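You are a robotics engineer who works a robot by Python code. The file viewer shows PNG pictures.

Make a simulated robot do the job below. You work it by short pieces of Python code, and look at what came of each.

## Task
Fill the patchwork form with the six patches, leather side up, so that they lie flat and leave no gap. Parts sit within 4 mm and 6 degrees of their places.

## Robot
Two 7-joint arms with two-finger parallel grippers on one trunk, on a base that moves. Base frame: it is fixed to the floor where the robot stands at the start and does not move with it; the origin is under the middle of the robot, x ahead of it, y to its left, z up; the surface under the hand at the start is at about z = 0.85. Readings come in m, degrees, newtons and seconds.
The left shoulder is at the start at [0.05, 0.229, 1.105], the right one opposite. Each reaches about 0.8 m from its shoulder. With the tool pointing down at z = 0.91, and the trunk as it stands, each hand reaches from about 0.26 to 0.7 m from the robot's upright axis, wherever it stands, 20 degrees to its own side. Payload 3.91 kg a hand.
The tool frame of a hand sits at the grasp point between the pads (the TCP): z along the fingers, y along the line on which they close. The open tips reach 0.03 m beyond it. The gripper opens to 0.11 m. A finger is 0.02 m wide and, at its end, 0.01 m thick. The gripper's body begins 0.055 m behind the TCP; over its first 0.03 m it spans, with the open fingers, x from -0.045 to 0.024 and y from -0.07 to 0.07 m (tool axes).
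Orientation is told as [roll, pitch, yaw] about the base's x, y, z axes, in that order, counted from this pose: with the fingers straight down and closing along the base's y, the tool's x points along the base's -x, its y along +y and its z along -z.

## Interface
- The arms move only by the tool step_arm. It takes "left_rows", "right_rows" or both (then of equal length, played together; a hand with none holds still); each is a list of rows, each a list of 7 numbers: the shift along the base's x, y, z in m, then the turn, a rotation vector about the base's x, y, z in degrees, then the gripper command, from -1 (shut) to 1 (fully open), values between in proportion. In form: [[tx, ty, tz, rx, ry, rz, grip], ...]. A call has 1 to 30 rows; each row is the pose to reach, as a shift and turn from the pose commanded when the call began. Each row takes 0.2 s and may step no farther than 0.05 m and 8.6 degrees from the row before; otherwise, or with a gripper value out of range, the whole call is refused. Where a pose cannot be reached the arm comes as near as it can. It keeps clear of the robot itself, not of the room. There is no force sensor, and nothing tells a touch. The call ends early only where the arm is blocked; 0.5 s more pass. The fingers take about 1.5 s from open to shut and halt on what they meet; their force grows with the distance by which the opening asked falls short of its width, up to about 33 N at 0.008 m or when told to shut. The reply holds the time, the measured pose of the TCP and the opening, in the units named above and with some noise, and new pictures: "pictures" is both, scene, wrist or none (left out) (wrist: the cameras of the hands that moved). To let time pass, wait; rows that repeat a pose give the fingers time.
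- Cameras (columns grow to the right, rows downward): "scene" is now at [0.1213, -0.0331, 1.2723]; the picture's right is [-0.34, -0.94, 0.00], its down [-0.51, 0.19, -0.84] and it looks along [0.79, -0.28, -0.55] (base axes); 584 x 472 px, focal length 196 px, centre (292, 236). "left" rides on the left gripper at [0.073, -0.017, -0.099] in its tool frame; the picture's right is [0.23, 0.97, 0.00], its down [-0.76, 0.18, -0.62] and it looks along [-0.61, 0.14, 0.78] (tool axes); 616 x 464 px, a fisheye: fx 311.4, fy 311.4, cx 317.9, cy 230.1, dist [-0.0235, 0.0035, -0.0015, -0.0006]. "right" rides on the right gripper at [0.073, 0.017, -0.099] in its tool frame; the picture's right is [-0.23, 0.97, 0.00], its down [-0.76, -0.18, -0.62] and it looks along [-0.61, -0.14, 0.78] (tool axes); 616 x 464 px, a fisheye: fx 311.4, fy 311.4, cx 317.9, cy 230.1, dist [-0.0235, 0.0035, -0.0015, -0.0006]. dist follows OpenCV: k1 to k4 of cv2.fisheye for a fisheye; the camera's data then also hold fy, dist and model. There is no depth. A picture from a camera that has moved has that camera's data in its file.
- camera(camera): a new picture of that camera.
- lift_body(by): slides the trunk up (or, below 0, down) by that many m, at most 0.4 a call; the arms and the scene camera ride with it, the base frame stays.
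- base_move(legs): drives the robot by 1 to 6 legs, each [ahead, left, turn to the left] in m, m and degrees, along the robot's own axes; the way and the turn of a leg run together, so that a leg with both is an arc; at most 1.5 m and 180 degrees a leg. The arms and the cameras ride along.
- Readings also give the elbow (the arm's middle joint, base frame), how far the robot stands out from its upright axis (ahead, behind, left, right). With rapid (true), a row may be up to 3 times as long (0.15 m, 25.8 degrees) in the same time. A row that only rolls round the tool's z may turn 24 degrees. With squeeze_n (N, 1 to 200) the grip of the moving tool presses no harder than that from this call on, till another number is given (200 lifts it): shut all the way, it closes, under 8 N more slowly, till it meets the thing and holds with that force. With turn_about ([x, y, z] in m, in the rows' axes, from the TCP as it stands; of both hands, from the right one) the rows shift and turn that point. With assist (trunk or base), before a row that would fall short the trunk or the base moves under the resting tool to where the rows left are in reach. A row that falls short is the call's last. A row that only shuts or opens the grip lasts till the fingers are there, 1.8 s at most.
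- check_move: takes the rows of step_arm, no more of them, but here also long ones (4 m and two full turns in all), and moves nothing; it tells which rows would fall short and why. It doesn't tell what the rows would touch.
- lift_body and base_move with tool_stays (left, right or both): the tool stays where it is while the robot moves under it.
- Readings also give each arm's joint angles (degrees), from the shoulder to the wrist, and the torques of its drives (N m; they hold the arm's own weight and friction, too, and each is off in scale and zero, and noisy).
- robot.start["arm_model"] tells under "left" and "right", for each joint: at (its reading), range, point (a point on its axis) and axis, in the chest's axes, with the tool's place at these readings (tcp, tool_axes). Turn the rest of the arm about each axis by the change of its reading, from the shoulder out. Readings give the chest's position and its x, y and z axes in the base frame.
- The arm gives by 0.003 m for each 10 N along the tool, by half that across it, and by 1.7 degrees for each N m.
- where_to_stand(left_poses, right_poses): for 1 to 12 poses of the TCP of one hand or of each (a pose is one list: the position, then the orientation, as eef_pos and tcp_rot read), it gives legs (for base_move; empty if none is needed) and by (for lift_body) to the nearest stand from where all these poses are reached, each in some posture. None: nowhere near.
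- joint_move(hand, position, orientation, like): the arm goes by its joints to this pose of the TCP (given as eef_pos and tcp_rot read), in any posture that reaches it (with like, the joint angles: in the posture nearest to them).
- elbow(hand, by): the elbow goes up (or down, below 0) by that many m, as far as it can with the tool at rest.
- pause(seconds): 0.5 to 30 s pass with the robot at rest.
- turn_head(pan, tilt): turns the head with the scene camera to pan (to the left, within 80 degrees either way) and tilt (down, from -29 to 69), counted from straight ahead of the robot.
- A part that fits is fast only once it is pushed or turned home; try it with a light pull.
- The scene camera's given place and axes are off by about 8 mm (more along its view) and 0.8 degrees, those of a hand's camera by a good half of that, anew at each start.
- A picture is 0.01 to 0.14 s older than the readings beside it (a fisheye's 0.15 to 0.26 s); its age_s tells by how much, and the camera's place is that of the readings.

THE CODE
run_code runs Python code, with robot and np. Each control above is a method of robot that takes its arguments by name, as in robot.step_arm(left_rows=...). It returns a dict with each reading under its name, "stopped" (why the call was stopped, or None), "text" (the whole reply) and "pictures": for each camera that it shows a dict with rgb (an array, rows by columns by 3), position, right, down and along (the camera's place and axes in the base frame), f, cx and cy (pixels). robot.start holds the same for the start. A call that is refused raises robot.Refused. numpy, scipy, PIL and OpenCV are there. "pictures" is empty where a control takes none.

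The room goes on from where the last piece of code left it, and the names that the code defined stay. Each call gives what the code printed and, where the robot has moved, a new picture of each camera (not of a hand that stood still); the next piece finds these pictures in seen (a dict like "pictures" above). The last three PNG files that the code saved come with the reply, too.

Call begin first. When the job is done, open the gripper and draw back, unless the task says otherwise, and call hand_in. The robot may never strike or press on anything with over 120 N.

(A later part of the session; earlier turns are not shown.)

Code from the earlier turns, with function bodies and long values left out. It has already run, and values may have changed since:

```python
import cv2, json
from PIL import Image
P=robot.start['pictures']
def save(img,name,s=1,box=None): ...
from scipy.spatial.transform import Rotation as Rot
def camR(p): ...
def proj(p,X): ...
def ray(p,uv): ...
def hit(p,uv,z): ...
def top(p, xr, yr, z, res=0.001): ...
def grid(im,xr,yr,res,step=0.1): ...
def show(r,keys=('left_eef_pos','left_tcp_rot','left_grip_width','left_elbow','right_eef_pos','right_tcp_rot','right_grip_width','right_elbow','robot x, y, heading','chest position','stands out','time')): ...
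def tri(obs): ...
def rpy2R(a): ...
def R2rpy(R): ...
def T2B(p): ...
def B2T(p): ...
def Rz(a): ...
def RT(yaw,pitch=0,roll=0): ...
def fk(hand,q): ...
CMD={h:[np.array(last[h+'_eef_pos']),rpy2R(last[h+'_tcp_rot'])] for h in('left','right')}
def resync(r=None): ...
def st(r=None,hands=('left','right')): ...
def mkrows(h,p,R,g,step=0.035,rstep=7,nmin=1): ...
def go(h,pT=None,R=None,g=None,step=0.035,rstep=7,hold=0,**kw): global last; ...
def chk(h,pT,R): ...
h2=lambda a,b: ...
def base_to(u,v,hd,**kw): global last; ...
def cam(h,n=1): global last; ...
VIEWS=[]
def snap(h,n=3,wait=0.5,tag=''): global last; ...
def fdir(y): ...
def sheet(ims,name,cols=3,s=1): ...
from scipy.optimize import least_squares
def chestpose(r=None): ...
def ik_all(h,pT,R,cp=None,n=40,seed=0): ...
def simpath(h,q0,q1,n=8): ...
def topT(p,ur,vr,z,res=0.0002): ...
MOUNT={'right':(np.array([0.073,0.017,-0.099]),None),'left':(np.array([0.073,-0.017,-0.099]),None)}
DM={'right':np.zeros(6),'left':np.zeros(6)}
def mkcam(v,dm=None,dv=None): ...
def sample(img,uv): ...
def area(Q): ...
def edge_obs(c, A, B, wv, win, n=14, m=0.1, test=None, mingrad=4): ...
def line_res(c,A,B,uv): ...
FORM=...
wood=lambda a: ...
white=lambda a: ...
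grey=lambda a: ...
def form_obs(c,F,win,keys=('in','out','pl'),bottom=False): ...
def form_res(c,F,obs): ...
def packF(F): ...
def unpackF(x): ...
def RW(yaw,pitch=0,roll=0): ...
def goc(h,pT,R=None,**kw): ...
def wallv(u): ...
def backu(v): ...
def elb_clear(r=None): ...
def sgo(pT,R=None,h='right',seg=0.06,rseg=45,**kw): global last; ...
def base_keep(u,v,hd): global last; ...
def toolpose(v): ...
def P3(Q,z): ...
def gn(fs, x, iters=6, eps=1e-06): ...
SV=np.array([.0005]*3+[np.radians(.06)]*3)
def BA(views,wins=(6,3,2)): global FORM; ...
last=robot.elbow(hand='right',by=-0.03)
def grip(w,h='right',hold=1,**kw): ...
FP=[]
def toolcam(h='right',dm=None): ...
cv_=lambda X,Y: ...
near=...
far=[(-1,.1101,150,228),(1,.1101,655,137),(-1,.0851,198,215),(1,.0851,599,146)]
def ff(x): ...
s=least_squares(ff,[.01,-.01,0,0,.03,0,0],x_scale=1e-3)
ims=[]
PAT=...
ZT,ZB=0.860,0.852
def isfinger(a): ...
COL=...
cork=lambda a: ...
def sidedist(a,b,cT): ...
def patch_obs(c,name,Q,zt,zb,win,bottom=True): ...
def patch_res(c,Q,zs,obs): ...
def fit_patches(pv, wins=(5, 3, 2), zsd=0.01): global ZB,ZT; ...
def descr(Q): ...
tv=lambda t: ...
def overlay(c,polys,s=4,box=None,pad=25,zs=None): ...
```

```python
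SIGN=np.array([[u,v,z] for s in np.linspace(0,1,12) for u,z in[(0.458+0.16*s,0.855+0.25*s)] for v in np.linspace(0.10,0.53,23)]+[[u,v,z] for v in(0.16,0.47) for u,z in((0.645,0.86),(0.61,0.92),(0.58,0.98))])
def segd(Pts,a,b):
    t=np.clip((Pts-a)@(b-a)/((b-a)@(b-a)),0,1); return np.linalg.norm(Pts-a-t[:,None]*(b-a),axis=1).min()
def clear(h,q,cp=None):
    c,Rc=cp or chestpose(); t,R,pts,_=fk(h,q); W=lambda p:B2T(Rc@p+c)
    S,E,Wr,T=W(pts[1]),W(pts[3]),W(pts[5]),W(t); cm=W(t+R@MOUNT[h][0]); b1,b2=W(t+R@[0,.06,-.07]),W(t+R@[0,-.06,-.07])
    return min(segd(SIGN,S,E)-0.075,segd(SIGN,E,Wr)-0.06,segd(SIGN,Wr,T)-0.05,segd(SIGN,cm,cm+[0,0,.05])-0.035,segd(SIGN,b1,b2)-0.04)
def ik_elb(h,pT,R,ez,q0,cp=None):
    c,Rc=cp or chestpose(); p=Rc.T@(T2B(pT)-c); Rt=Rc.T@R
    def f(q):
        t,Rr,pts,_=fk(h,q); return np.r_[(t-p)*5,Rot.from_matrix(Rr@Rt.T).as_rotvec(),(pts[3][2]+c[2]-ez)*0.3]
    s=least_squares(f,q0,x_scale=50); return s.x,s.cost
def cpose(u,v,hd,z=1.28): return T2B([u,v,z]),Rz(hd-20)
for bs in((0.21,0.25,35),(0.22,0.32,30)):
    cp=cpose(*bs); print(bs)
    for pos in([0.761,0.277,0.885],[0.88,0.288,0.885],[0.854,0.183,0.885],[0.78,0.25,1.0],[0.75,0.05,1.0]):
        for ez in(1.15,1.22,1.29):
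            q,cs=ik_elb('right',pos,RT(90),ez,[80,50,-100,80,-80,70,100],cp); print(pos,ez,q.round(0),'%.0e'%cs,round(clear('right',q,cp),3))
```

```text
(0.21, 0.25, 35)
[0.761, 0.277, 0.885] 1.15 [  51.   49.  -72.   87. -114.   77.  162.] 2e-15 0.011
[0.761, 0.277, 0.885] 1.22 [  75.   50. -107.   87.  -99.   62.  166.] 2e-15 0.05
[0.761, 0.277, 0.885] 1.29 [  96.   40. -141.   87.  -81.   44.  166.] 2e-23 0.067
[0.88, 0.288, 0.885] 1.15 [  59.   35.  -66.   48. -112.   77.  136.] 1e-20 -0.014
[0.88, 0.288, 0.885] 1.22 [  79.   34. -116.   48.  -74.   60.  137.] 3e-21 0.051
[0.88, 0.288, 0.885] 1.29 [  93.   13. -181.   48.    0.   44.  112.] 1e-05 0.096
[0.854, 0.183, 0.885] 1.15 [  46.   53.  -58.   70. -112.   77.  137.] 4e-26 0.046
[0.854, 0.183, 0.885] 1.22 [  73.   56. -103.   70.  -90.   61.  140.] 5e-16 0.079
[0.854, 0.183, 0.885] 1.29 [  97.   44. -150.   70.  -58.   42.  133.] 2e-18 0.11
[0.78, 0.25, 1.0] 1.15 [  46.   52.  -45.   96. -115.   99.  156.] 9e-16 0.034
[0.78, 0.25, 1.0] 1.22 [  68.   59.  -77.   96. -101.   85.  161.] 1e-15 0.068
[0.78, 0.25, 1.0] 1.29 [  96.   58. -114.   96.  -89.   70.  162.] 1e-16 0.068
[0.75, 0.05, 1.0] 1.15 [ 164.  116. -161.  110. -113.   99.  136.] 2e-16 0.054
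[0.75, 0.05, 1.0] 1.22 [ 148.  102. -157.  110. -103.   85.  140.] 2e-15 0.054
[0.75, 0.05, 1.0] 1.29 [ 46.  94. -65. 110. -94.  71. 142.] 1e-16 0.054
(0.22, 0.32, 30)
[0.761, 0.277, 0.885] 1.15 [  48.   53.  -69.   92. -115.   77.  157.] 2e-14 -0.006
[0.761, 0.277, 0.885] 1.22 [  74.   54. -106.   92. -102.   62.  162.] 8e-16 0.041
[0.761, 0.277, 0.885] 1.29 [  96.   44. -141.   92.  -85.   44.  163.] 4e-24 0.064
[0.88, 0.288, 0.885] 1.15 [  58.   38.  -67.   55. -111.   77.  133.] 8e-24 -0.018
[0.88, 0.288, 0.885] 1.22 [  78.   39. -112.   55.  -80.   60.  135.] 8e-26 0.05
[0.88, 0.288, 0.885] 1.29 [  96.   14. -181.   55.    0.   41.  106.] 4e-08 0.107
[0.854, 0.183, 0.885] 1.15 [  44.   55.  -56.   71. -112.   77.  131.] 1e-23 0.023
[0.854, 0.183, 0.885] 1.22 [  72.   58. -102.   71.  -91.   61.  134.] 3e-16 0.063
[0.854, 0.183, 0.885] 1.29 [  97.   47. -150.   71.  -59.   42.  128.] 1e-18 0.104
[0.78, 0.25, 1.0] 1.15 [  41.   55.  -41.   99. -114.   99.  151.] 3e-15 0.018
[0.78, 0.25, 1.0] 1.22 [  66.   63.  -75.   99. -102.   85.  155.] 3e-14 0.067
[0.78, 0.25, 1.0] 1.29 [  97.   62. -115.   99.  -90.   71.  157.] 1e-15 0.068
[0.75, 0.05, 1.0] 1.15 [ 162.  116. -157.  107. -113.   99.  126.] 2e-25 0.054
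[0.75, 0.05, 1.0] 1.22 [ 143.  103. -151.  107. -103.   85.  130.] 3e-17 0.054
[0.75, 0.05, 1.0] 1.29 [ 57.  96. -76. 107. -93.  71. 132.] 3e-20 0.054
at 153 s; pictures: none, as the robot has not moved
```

```python
def rebase(h='right'):
    # estimate of the pose now commanded, from the newest reading
    CMD[h]=[np.array(last[h+'_eef_pos']),rpy2R(last[h+'_tcp_rot'])]
def sclear(): return clear('right',last['right_joint angles'])
def sgo(pT,R=None,h='right',seg=0.05,rseg=45,**kw):
    global last
    R=CMD[h][1].copy() if R is None else R; pT=B2T(CMD[h][0]) if pT is None else np.array(pT,float)
    t=chk(h,pT,R)
    if 'every row is in reach' not in t: raise RuntimeError('unreachable '+t)
    p0=B2T(CMD[h][0]); Rs=CMD[h][1].copy(); rv=Rot.from_matrix(R@Rs.T).as_rotvec(degrees=True)
    n=max(1,int(np.ceil(max(np.linalg.norm(pT-p0)/seg,np.linalg.norm(rv)/rseg))))
    for k in range(1,n+1):
        go(h,p0+(pT-p0)*k/n,Rot.from_rotvec(rv*k/n,degrees=True).as_matrix()@Rs,**kw)
        if h=='right':
            if elb_clear()<0.095: raise RuntimeError('elbow near wall')
            if sclear()<0.042 and last['right_elbow'][2]<1.29:
                last=robot.elbow(hand='right',by=0.03); rebase(); print('elbow up',round(sclear(),3))
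            if sclear()<0.025: raise RuntimeError('arm near sign')
    return last
rebase()
sgo([0.66,-0.08,1.05],RT(-70),seg=0.1); sgo([0.66,-0.06,1.22],RT(-60),seg=0.1); st(hands=['right'])
base_to(0.21,0.27,33); print(sclear())
p=snap('right',tag='over2'); ur=(0.55,1.0);vr=(-0.1,0.55)
save(grid(topT(mkcam(p),ur,vr,0.859,0.0006),ur,vr,0.0006,0.05),'a.png')
```

```text
right T [ 0.66   -0.0605  1.2193] rpyT [ -0.2  -0.1 -60. ] w 0.1101 elbT [ 0.477 -0.263  1.286] q [86.3, 69.2, -62.0, 108.7, -83.0, 113.7, -67.7]
chestT [0.2   0.201 1.286] hdgT 11.8 t 156.7
left T [0.3083 0.6699 1.3319] rpyT [  0.    0.  102.8] w 0.1101 elbT [0.061 0.774 1.384] q [136.0, 66.4, -92.9, 118.2, -53.0, 114.4, -50.5]
right T [0.7346 0.1927 1.219 ] rpyT [  0.    0.  -38.9] w 0.1101 elbT [ 0.637 -0.065  1.287] q [86.3, 69.2, -62.0, 108.7, -83.1, 113.7, -67.7]
chestT [0.21  0.271 1.285] hdgT 32.9 t 159.2
[0.467, 0.295, 0.568, 0.581]
0.11261426927581618
at 160 s; pictures: scene, right, left, a.png
```

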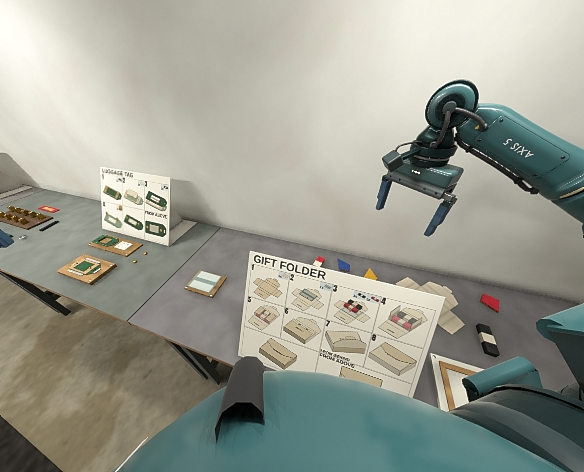

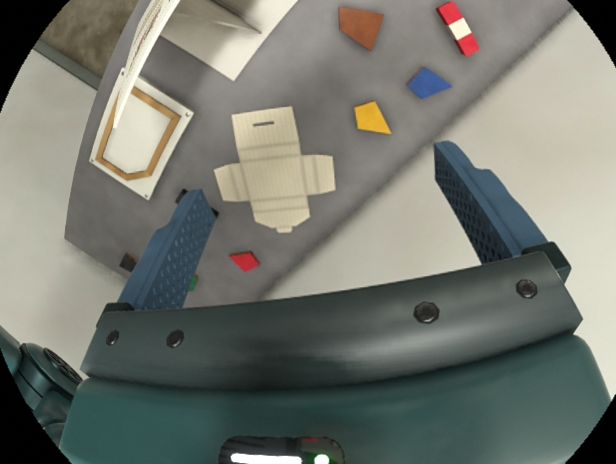

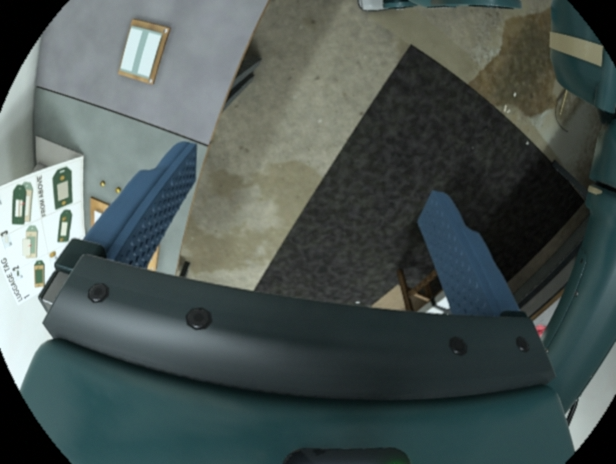

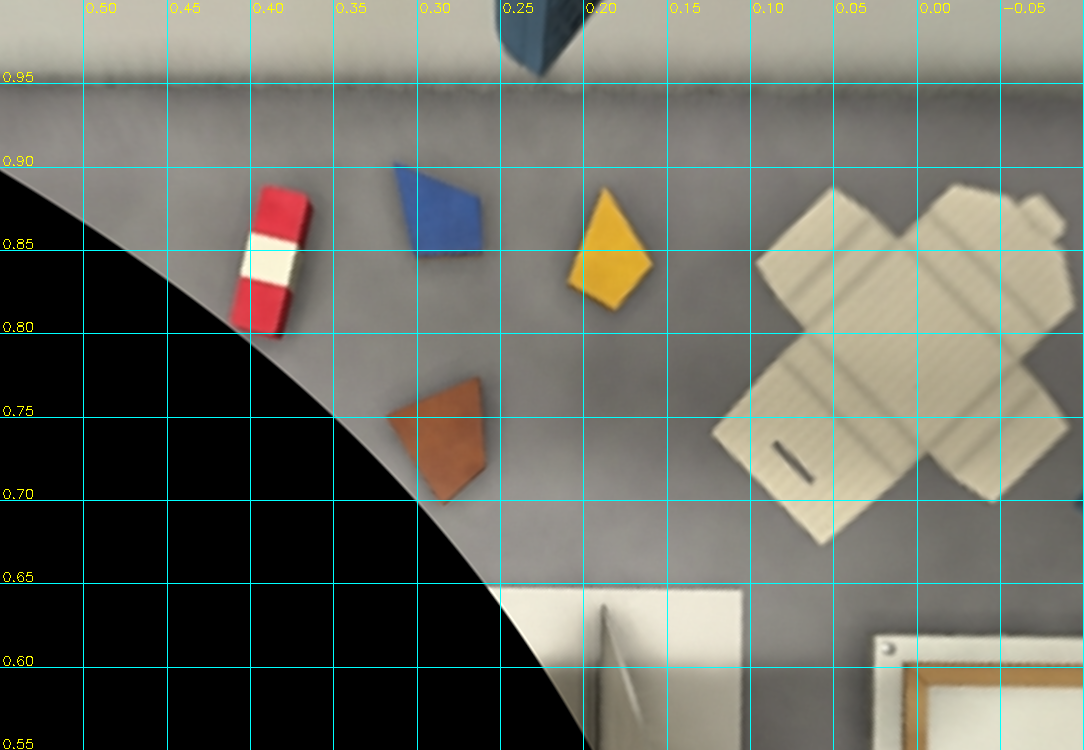

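```python
SIGN=np.array([[u,v,z] for s in np.linspace(0,1,12) for u,z in[(0.458+0.16*s,0.855+0.25*s)] for v in np.linspace(0.10,0.53,23)]+[[u,v,z] for v in(0.187,0.44) for u,z in((0.645,0.86),(0.62,0.92),(0.60,0.98))])
sgo([0.80,0.18,1.12],RT(-20)); st(hands=['right']); print(sclear())
sgo([0.815,0.22,0.96],RT(0)); st(hands=['right']); print(sclear()); p=snap('right',tag='L')
sgo([0.81,0.24,0.96],RT(-90)); st(hands=['right']); print(sclear()); p2=snap('right',tag='L')
sheet([p['rgb'][:320],p2['rgb'][:320]],'a.png',1,2)
```

```text
right T [0.7994 0.1807 1.1215] rpyT [  0.1  -0.1 -20. ] w 0.1101 elbT [ 0.634 -0.066  1.26 ] q [75.2, 69.6, -66.8, 98.3, -94.0, 99.8, -99.8]
chestT [0.21  0.271 1.285] hdgT 33.0 t 163.3
0.12968194231796665
right T [0.8147 0.2189 0.96  ] rpyT [-0.2  0.1  0.1] w 0.1101 elbT [ 0.649 -0.024  1.208] q [61.4, 58.9, -74.1, 86.3, -103.9, 80.5, -120.7]
chestT [0.21  0.271 1.285] hdgT 33.0 t 166.7
0.06549507961432183
right T [0.8085 0.2406 0.9598] rpyT [ -0.2   0.  -90.1] w 0.1101 elbT [ 0.649 -0.012  1.195] q [59.5, 55.9, -70.5, 86.2, -106.0, 82.8, -28.7]
chestT [0.21  0.271 1.285] hdgT 33.0 t 171.3
0.055906877775963204
at 172 s; pictures: scene, right, a.png
```

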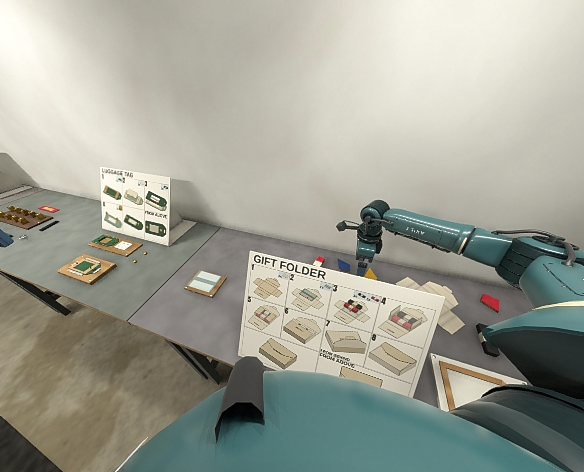

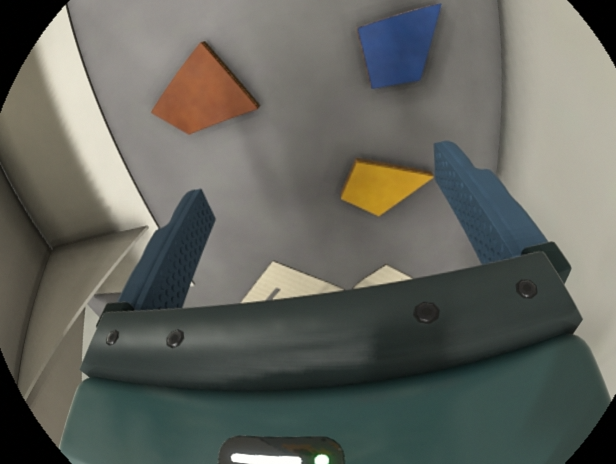

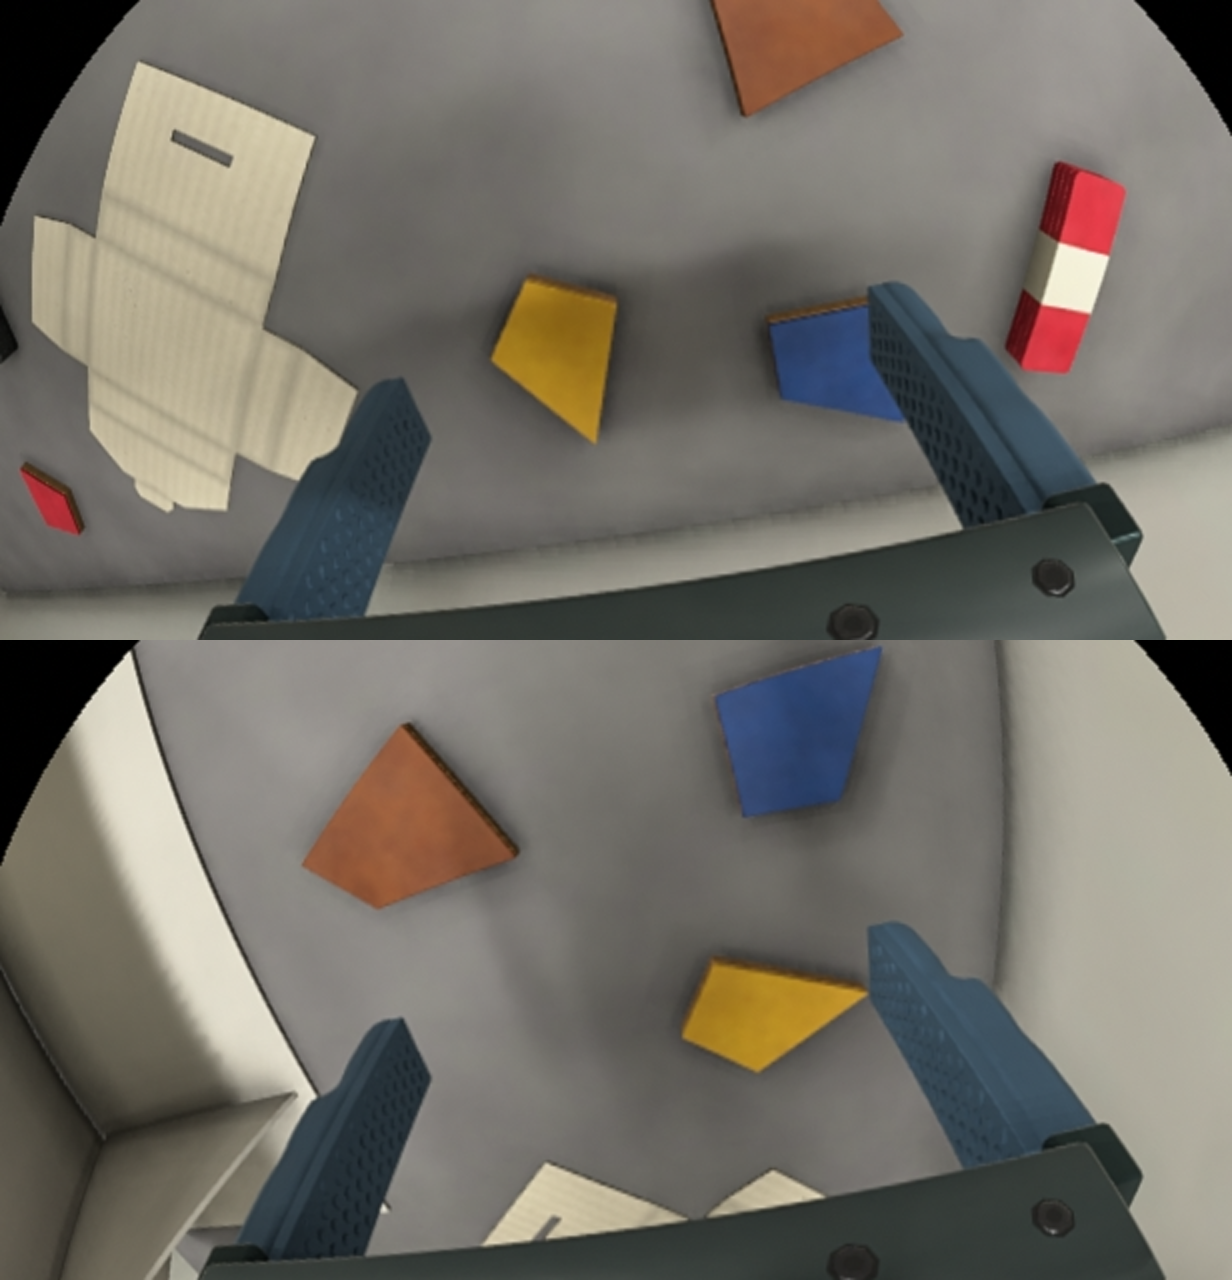

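```python
last=robot.elbow(hand='right',by=0.04); rebase()
sgo([0.79,0.26,0.96],RT(-150)); st(hands=['right']); print(sclear()); p=snap('right',tag='L')
sgo([0.82,0.27,0.95],RT(-60)); sgo([0.82,0.265,0.95],RT(10)); st(hands=['right']); print(sclear()); p2=snap('right',tag='L')
px=lambda X,Y:(1.0-Y*0.0006,0.55-X*0.0006)
PAT['blue']=np.array([px(394,163),px(416,255),px(483,253),px(479,198)])
PAT['yellow']=np.array([px(604,187),px(568,282),px(615,310),px(653,264)])
PAT['brown']=np.array([px(479,376),px(387,415),px(443,504),px(485,467)])
for k in PAT:
    if area(PAT[k])<0: PAT[k]=PAT[k][::-1].copy()
Z_R=(ZT,ZB)
fit_patches({n:tv('L') for n in('blue','yellow','brown')},wins=(6,4,3,2))
for n in PAT: print(n,descr(PAT[n]))
print(sum(area(PAT[n]) for n in PAT)*1e6,area(FORM['in'])*1e6)
sheet([overlay(mkcam(v),[(PAT[n],ZT),(PAT[n],ZB)],pad=10,s=3) for n in('blue','yellow','brown') for v in tv('L')],'a.png',4)
```

```text
right T [0.7902 0.2601 0.96  ] rpyT [ 1.000e-01 -3.000e-01 -1.502e+02] w 0.1101 elbT [ 0.661 -0.003  1.225] q [71.2, 55.5, -87.8, 89.1, -100.6, 76.9, 37.8]
chestT [0.21  0.27  1.285] hdgT 33.0 t 176.0
0.06950891804627474
right T [0.8198 0.2653 0.952 ] rpyT [ 0.4 -0.2 10. ] w 0.1101 elbT [0.668 0.02  1.225] q [73.7, 52.2, -91.8, 80.4, -97.5, 73.5, -127.7]
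chestT [0.21  0.27  1.286] hdgT 33.0 t 184.1
0.07398067758801015
6 {'blue': 204, 'yellow': 266, 'brown': 185} 0.18 0.8568 0.8495 [0.91 0.94]
4 {'blue': 216, 'yellow': 280, 'brown': 183} 0.19 0.8568 0.8492 [0.91 0.94]
3 {'blue': 216, 'yellow': 273, 'brown': 183} 0.19 0.8568 0.8492 [0.91 0.94]
2 {'blue': 216, 'yellow': 273, 'brown': 183} 0.19 0.8568 0.8492 [0.91 0.94]
red ('L', array([39.2, 50.4, 54.1, 41.8]), 'ang@v', array([99. , 98.8, 72.1, 90. ]), 'area', 2107)
green ('L', array([24.1, 38.3, 56.6, 28.9, 46.9]), 'ang@v', array([135. ,  80.5, 124.9,  64.2, 135.4]), 'area', 2113)
black ('L', array([50.1, 58.2, 56.9, 42.1]), 'ang@v', array([108.1,  81.1,  81.1,  89.7]), 'area', 2637)
blue ('L', array([58.4, 41.9, 33.3, 56.6]), 'ang@v', array([ 55.3,  99.2,  89.8, 115.7]), 'area', 2056)
yellow ('L', array([62.1, 33. , 35.7, 55.2]), 'ang@v', array([ 52.6,  99.2,  99.3, 108.9]), 'area', 1945)
brown ('L', array([61.9, 64.8, 35.2, 55.8]), 'ang@v', array([ 71. ,  80.8,  80.6, 127.6]), 'area', 2758)
13616.956454111983 14115.960074137209
at 185 s; pictures: scene, right, a.png
```

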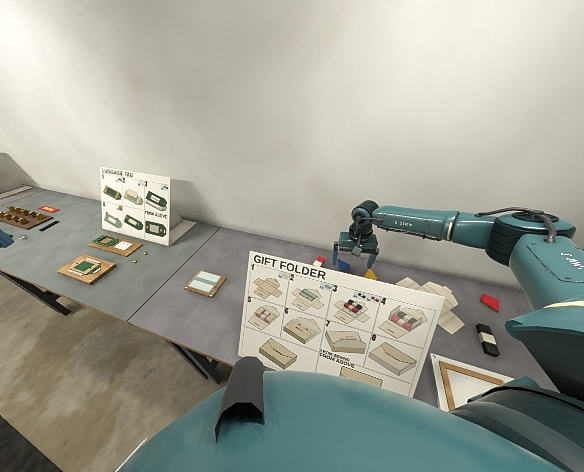

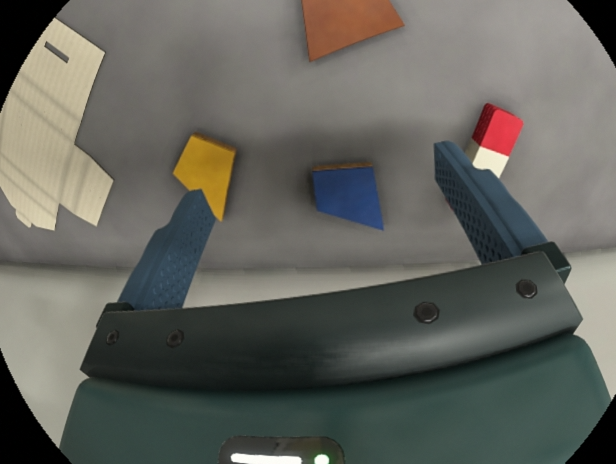

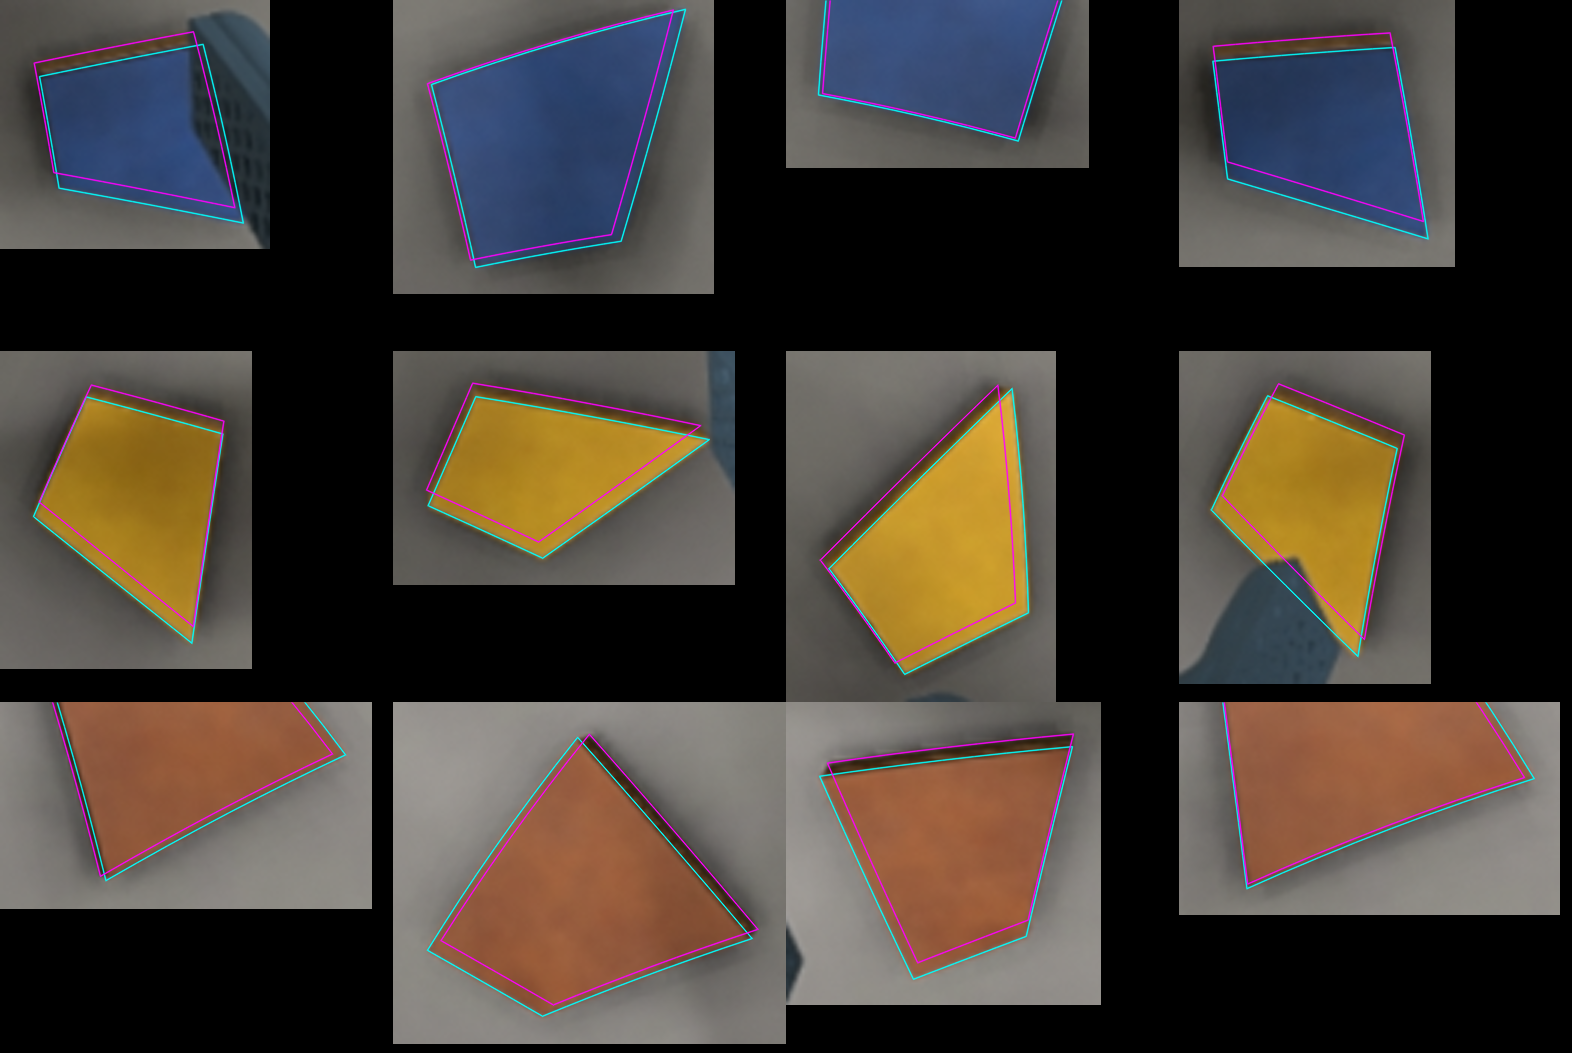

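```python
PV={'red':tv('red')+tv('green')[2:],'green':tv('green')+tv('black')[:1],'black':tv('black')+tv('green')[2:],'blue':tv('L'),'yellow':tv('L'),'brown':tv('L')}
fit_patches(PV,wins=(3,2))
for n in PAT: print(n,descr(PAT[n]))
from scipy.optimize import minimize
def cen(Q):
    R_=np.roll(Q,-1,0); cr=Q[:,0]*R_[:,1]-Q[:,1]*R_[:,0]; return ((Q+R_)*cr[:,None]).sum(0)/(3*cr.sum())
def r2(a): return np.array([[np.cos(a),-np.sin(a)],[np.sin(a),np.cos(a)]])
SH={n:PAT[n]-cen(PAT[n]) for n in PAT}
def place(n,x): return SH[n]@r2(x[2]).T+x[:2]
def edir(Q,i): e=Q[(i+1)%len(Q)]-Q[i]; return np.arctan2(e[1],e[0])
def inn(Q,i,Pts): e=Q[(i+1)%len(Q)]-Q[i]; e=e/np.linalg.norm(e); d=Pts-Q[i]; return e[0]*d[...,1]-e[1]*d[...,0]
NAMES=['red','black','green','blue','yellow','brown']
# piece edge, form edge, piece vertex, distance along form edge
INIT={'red':(3,0,3,0.001),'black':(2,3,2,0.059),'green':(4,2,4,0.0005),'blue':(1,0,1,0.108),'yellow':(1,3,1,0.025),'brown':(1,0,1,0.043)}
PAIRS=[('red',1,'black'),('red',0,'brown'),('black',1,'brown'),('black',1,'yellow'),('brown',3,'yellow'),('blue',0,'brown'),('blue',0,'yellow'),('green',1,'yellow'),('green',2,'blue')]
def gap(A,B): return max(max((-inn(A,i,B)).min() for i in range(len(A))),max((-inn(B,i,A)).min() for i in range(len(B))))
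def layout():
    F=FORM['in']; x=[]
    for n in NAMES:
        pe,fe,pv,d=INIT[n]; a=edir(F,fe)-edir(SH[n],pe); e=np.array([np.cos(edir(F,fe)),np.sin(edir(F,fe))])
        x+=[*(F[fe]+e*d+np.array([-e[1],e[0]])*0.0005-r2(a)@SH[n][pv]),a]
    x0=np.array(x); sc=np.tile([1e-3,1e-3,0.03],6)
    def cons(y):
        X=(x0+y[:18]*sc).reshape(6,3); Q={n:place(n,X[i]) for i,n in enumerate(NAMES)}; c=[]
        for n in NAMES:
            for i in range(5): c+=list(inn(F,i,Q[n]))
        c+=[gap(Q[a],Q[b]) for a,i,b in PAIRS]
        return np.array(c)*1000
    y=least_squares(lambda y:np.r_[np.exp(-np.clip(cons(y),-3,30)*2.5),y*0.003],np.zeros(18)).x
    X=(x0+y*sc).reshape(6,3); c=cons(y); print('rim gaps',np.sort(c[:-9])[:19].round(2)); print('pair gaps',c[-9:].round(2))
    return {n:X[i] for i,n in enumerate(NAMES)}
LAY=layout()
RGB={'red':(200,40,50),'black':(50,50,50),'green':(40,130,70),'blue':(50,80,170),'yellow':(230,180,30),'brown':(160,85,50)}
def draw(polys,extra=(),name='a.png',ur=(0.46,0.62),vr=(-0.18,0.03),res=0.0002):
    im=np.full((int((ur[1]-ur[0])/res),int((vr[1]-vr[0])/res),3),255,np.uint8)
    f=lambda Q:np.round(np.stack([(vr[1]-Q[:,1])/res,(ur[1]-Q[:,0])/res],1)*16).astype(np.int32)
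    cv2.polylines(im,[f(FORM['in']),f(FORM['out'])],True,(150,100,30),1,cv2.LINE_AA,4)
    for n,Q in polys.items():
        cv2.fillPoly(im,[f(Q)],RGB[n],cv2.LINE_AA,4)
        for i,q in enumerate(Q): cv2.putText(im,str(i),tuple(int(t) for t in f((q+(cen(Q)-q)*0.15)[None])[0]//16+[-5,5]),0,0.5,(255,255,255),1)
    for Q in extra: cv2.polylines(im,[f(Q)],True,(0,200,200),2,cv2.LINE_AA,4)
    Image.fromarray(im).save(name)
draw({n:place(n,LAY[n]) for n in NAMES})
```

```text
3 {'red': 206, 'green': 261, 'black': 199, 'blue': 216, 'yellow': 273, 'brown': 183} 0.18 0.859 0.8515 [0.39 0.41]
2 {'red': 213, 'green': 259, 'black': 220, 'blue': 212, 'yellow': 273, 'brown': 183} 0.18 0.8592 0.8518 [0.39 0.4 ]
red ('L', array([39.2, 50.5, 54.2, 41.9]), 'ang@v', array([99. , 98.8, 72.2, 90. ]), 'area', 2115)
green ('L', array([24.1, 38.4, 56.7, 29. , 47.1]), 'ang@v', array([134.9,  80.6, 124.9,  64.2, 135.4]), 'area', 2122)
black ('L', array([50.2, 58.3, 57. , 42.2]), 'ang@v', array([108.1,  81.1,  81.1,  89.7]), 'area', 2648)
blue ('L', array([57.7, 41.4, 32.9, 56. ]), 'ang@v', array([ 55.3,  99.2,  89.8, 115.7]), 'area', 2010)
yellow ('L', array([61.5, 32.6, 35.3, 54.6]), 'ang@v', array([ 52.6,  99.2,  99.3, 108.9]), 'area', 1903)
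brown ('L', array([61.2, 64.1, 34.8, 55.2]), 'ang@v', array([ 71. ,  80.8,  80.6, 127.6]), 'area', 2698)
rim gaps [0.44 0.45 0.48 0.53 0.65 0.69 0.69 0.69 0.7  0.71 0.71 0.72 0.73 0.74
 0.74 0.76 0.87 0.89 0.9 ]
pair gaps [0.34 0.61 0.67 1.   0.93 0.71 0.81 0.71 0.92]
at 185 s; pictures: a.png
```

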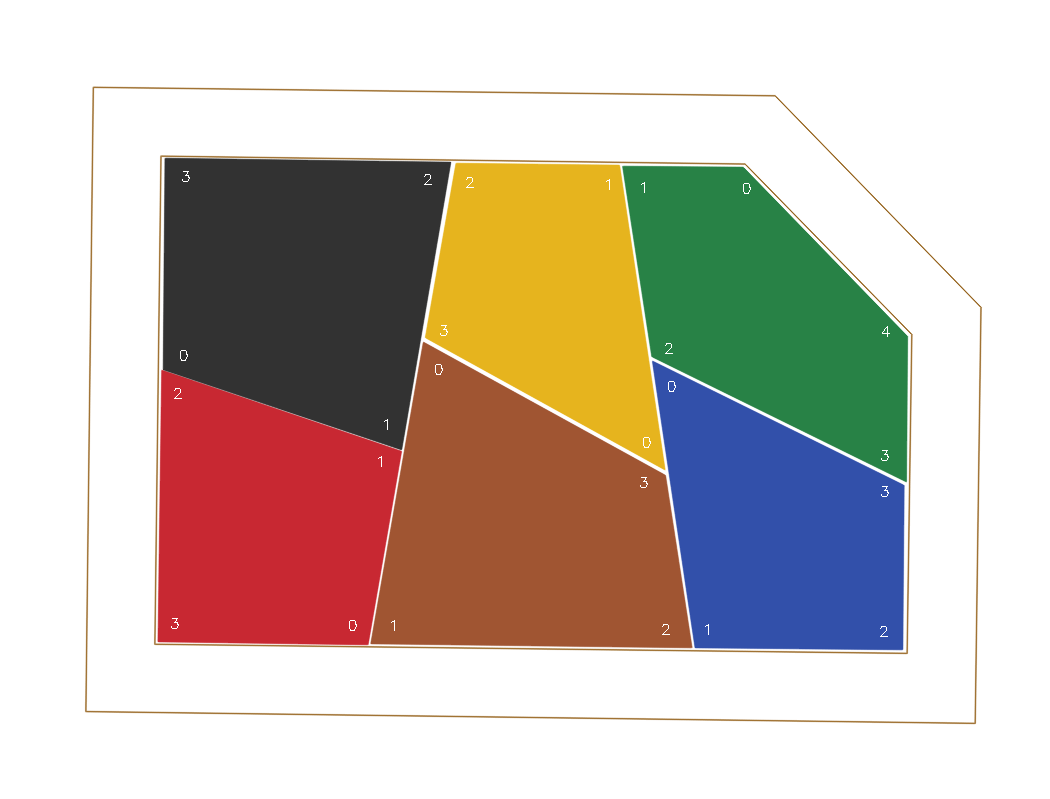

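```python
POSE={n:np.r_[cen(PAT[n]),0.] for n in PAT}
def fit_pose(v,n,x0=None,zt=None,wins=(8,4,2.5,2),free_z=False,c=None):
    c=c or mkcam(v); x=np.r_[POSE[n] if x0 is None else x0,ZT if zt is None else zt]; z0=x[3]; TH=0.0075
    for win in wins:
        ob=patch_obs(c,n,place(n,x),x[3],x[3]-TH,win,bottom=False); xp=x.copy()
        x,sd=gn([(lambda x:patch_res(c,place(n,x),[x[3],x[3]-TH],ob),[0,1,2,3],True),(lambda x:np.r_[(x[:3]-xp[:3])/[.01,.01,.2],(x[3]-z0)/(0.01 if free_z else 1e-6)],[0,1,2,3],False)],x,4,1e-7)
    rr=patch_res(c,place(n,x),[x[3],x[3]-TH],ob)
    return x,dict(n=[(o[0],len(o[2])) for o in ob],med=float(np.median(abs(rr)).round(2)) if len(rr) else None,sd=(sd*1000).round(2).tolist())
def grasp(Q,i,s,yawref):
    e=Q[(i+1)%len(Q)]-Q[i]; e/=np.linalg.norm(e); nn=np.array([-e[1],e[0]]); w=inn(Q,i,Q).max()
    yaw=np.degrees(np.arctan2(e[1],e[0])); yaw=yawref+((yaw-yawref+90)%180-90)
    return Q[i]+e*s+nn*w/2,yaw,w
TIP=0.0284
def tcpT(v): return B2T(mkcam(v)['t'])
def rel(d,R=None,h='right',**kw):
    return go(h,B2T(CMD[h][0])+np.array(d),R,**kw)
c,yaw,w=grasp(place('yellow',POSE['yellow']),0,0.036,-20); print(c,yaw,w)
rebase(); sgo([*c,0.93],RT(yaw),g=(w+0.024)/0.055-1); st(hands=['right']); print(sclear())
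p=snap('right',tag='pick'); print(fit_pose(p,'yellow',free_z=True)); x,i_=fit_pose(p,'yellow'); print(x,POSE['yellow'],tcpT(p)); POSE['yellow']=x[:3]
c,yaw,w=grasp(place('yellow',POSE['yellow']),0,0.036,-20)
CMD['right'][0]=mkcam(p)['t']; CMD['right'][1]=mkcam(p)['Rt']
sgo([*c,0.895],RT(yaw)); p=snap('right',tag='pick'); print(fit_pose(p,'yellow',free_z=True),tcpT(p)); st(hands=['right']); print(sclear())
save(overlay(mkcam(p),[(place('yellow',POSE['yellow']),ZT)],pad=70,s=3),'a.png')
```

```text
[0.84553907 0.17996369] -21.010879506793117 0.04339919988972653
right T [0.8452 0.1809 0.9307] rpyT [  0.1   0.2 -21.2] w 0.0676 elbT [ 0.654 -0.022  1.229] q [71.4, 60.0, -93.1, 76.7, -94.8, 69.2, -108.2]
chestT [0.21  0.27  1.285] hdgT 33.0 t 187.1
0.08435791731946704
(array([0.84494389, 0.18448612, 0.00294741, 0.85957824]), {'n': [(0, 18), (1, 10), (2, 11), (3, 18)], 'med': 0.2, 'sd': [0.12, 0.07, 2.07, 0.24]})
[0.84511918 0.18438166 0.00362516 0.85916918] [0.84493146 0.18450825 0.        ] [0.84558448 0.18093099 0.93136517]
(array([8.44456426e-01, 1.84955159e-01, 5.87218237e-04, 8.59674009e-01]), {'n': [(0, 16), (1, 10), (2, 11), (3, 17)], 'med': 0.2, 'sd': [0.1, 0.06, 1.88, 0.16]}) [0.84601501 0.18083187 0.89457419]
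right T [0.8469 0.1802 0.8938] rpyT [  0.    0.  -20.8] w 0.0676 elbT [ 0.655 -0.011  1.214] q [67.5, 57.2, -93.6, 72.0, -95.1, 64.9, -109.7]
chestT [0.21  0.27  1.285] hdgT 33.0 t 189.8
0.06958835836895896
at 190 s; pictures: scene, right, a.png
```

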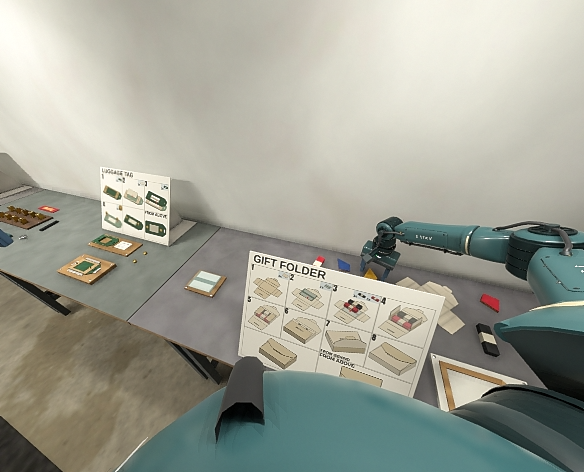

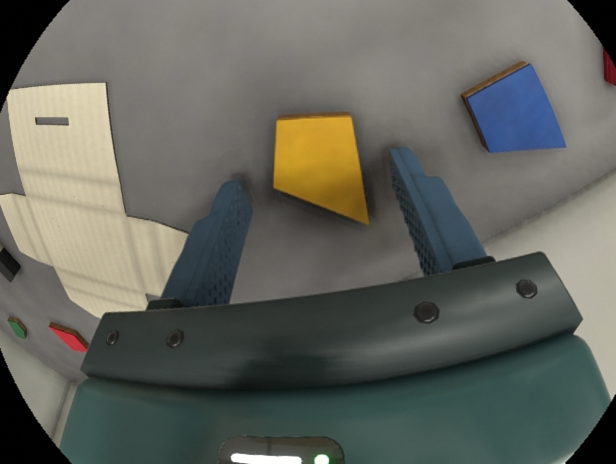

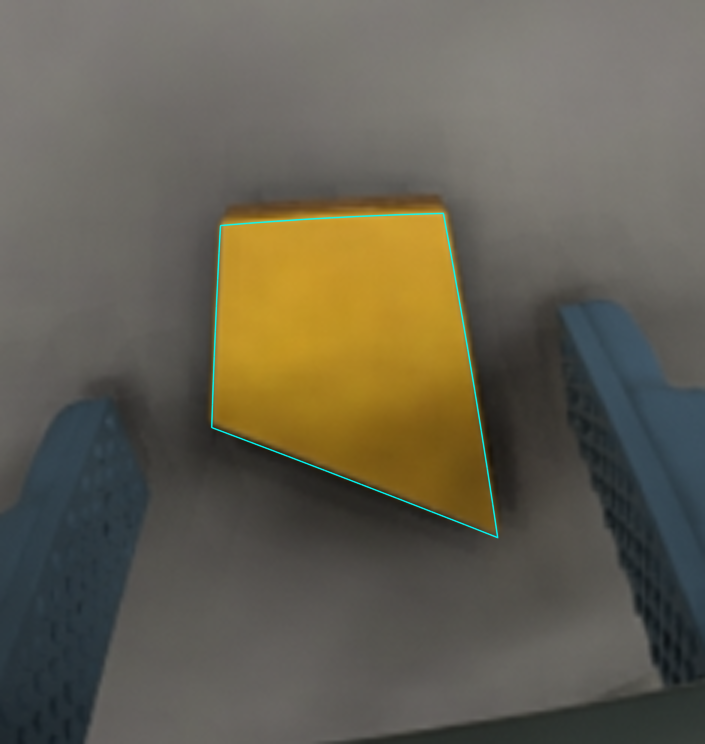

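```python
def depth(v,n):
    x,i=fit_pose(v,n,free_z=True); return tcpT(v)[2]-x[3],x
rel([0,0,-0.010]); log=[]
for k in range(9):
    p=snap('right',n=2,tag='touch'); d,x=depth(p,'yellow'); zc=CMD['right'][0][2]; log.append((zc,d))
    print('cmd %.4f read %.4f depth %.4f  cmd-depth %.4f'%(zc,tcpT(p)[2],d,zc-d),(x[:2]-tcpT(p)[:2]).round(4),last['right_joint torques'][:4])
    if k>=2 and (log[0][0]-log[0][1])-(zc-d)>0.0012: break
    if k<8: rel([0,0,-0.001])
```

```text
cmd 0.8850 read 0.8841 depth 0.0253  cmd-depth 0.8597 [-0.0007  0.0043] [11.04, 3.81, 4.69, 0.81]
cmd 0.8840 read 0.8827 depth 0.0240  cmd-depth 0.8600 [-0.001   0.0046] [11.06, 3.71, 4.74, 0.86]
cmd 0.8830 read 0.8819 depth 0.0225  cmd-depth 0.8605 [-0.0012  0.0047] [11.06, 3.72, 4.72, 0.83]
cmd 0.8820 read 0.8813 depth 0.0216  cmd-depth 0.8604 [-0.0011  0.0046] [11.09, 3.73, 4.7, 0.85]
cmd 0.8810 read 0.8810 depth 0.0213  cmd-depth 0.8597 [-0.0013  0.0045] [9.97, 3.42, 4.04, 1.06]
cmd 0.8800 read 0.8810 depth 0.0213  cmd-depth 0.8587 [-0.0013  0.0045] [9.87, 3.37, 4.0, 1.08]
cmd 0.8790 read 0.8810 depth 0.0214  cmd-depth 0.8576 [-0.0013  0.0045] [9.1, 3.07, 3.6, 0.98]
at 200 s; pictures: scene, right
```

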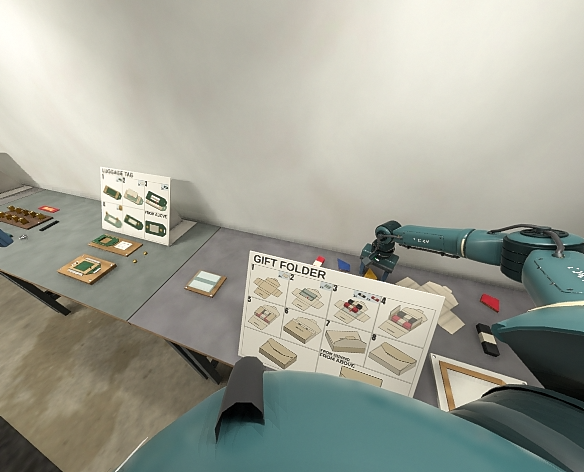

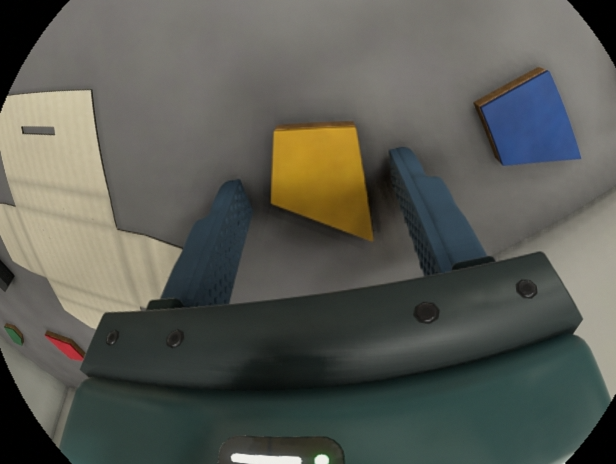

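```python
rel([0,0,0.0045]); p=snap('right',n=2,tag='pick'); print(depth(p,'yellow'),tcpT(p))
go('right',g=-1,hold=2,squeeze_n=10); p=snap('right',n=2,tag='held'); d,x=depth(p,'yellow'); print(p['w'],d,x,tcpT(p))
rel([0,0,0.03]); p2=snap('right',n=2,tag='held'); print(p2['w'],fit_pose(p2,'yellow',x0=x[:3],zt=x[3]+0.03,free_z=True),tcpT(p2))
sheet([p['rgb'][80:300,200:450],p2['rgb'][80:300,200:450]],'a.png',2,3)
```

```text
(np.float64(0.02328337433515515), array([0.8446322 , 0.18444794, 0.00100949, 0.85971527])) [0.84589349 0.17986612 0.88299864]
0.0426 0.02340455639876282 [0.84456515 0.18450439 0.00330064 0.85964525] [0.84589477 0.17986526 0.88304981]
0.0426 (array([0.84497364, 0.1840674 , 0.00225003, 0.88796027]), {'n': [(0, 6), (1, 10), (2, 10), (3, 7)], 'med': 0.28, 'sd': [0.1, 0.08, 2.74, 0.2]}) [0.84637454 0.17942248 0.91152223]
at 207 s; pictures: scene, right, a.png
```

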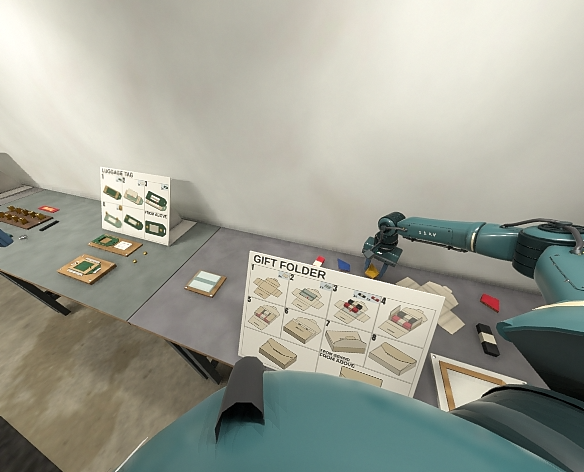

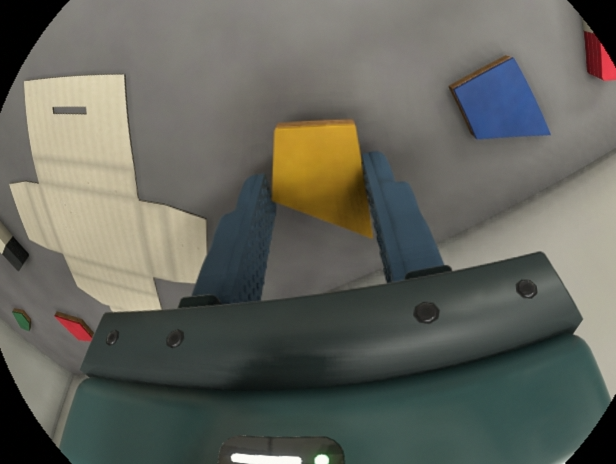

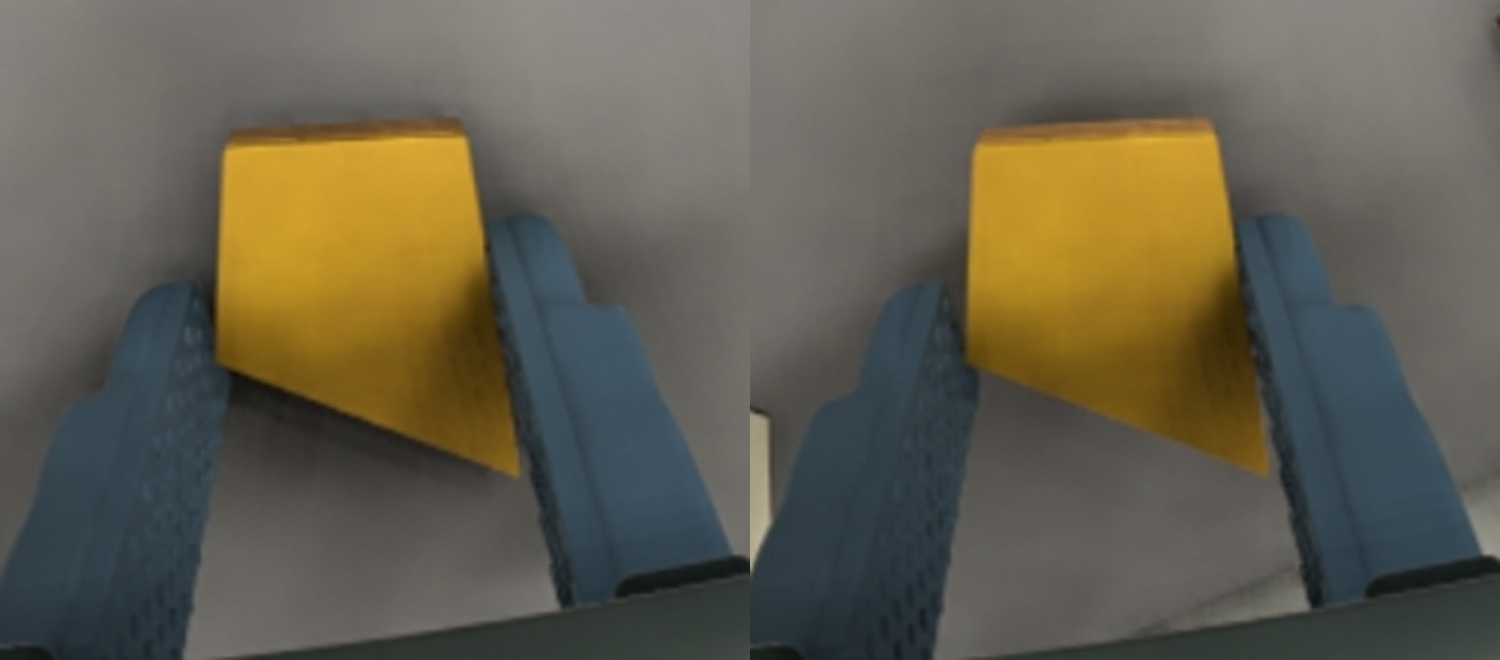

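```python
def ferry_out():
    z=0.955; p=B2T(CMD['right'][0])
    sgo([p[0],p[1],z]); sgo([0.80,0.13,z]); sgo([0.77,-0.02,z]); st(hands=['right'])
    base_to(0.21,0.27,10); base_to(0.19,0.19,10)
ferry_out()
```

```text
right T [ 0.7714 -0.0213  0.9531] rpyT [  0.    0.1 -20.8] w 0.0426 elbT [ 0.545 -0.156  1.282] q [64.6, 94.1, -92.7, 96.1, -91.2, 61.9, -123.9]
chestT [0.21  0.27  1.285] hdgT 33.0 t 212.4
left T [0.4568 0.6003 1.3315] rpyT [ 0.1  0.  79.7] w 0.1101 elbT [0.272 0.793 1.387] q [136.0, 66.4, -92.9, 118.0, -52.9, 114.5, -50.5]
right T [ 0.61   -0.2172  0.9538] rpyT [ -0.1   0.  -44.1] w 0.0426 elbT [ 0.349 -0.253  1.287] q [64.6, 94.1, -92.7, 96.2, -91.3, 61.9, -123.8]
chestT [0.21  0.27  1.285] hdgT 9.8 t 214.1
[0.372, 0.295, 0.568, 0.601]
left T [0.4342 0.5171 1.3328] rpyT [ 0.1 -0.1 79.7] w 0.1101 elbT [0.247 0.711 1.39 ] q [136.0, 66.4, -92.9, 118.1, -52.9, 114.5, -50.5]
right T [ 0.587  -0.2996  0.954 ] rpyT [ -0.1   0.  -44.1] w 0.0426 elbT [ 0.324 -0.333  1.284] q [64.6, 94.1, -92.7, 96.2, -91.3, 62.0, -123.8]
chestT [0.187 0.189 1.284] hdgT 9.9 t 215.8
[0.372, 0.295, 0.567, 0.602]
at 216 s; pictures: scene, right, left
```

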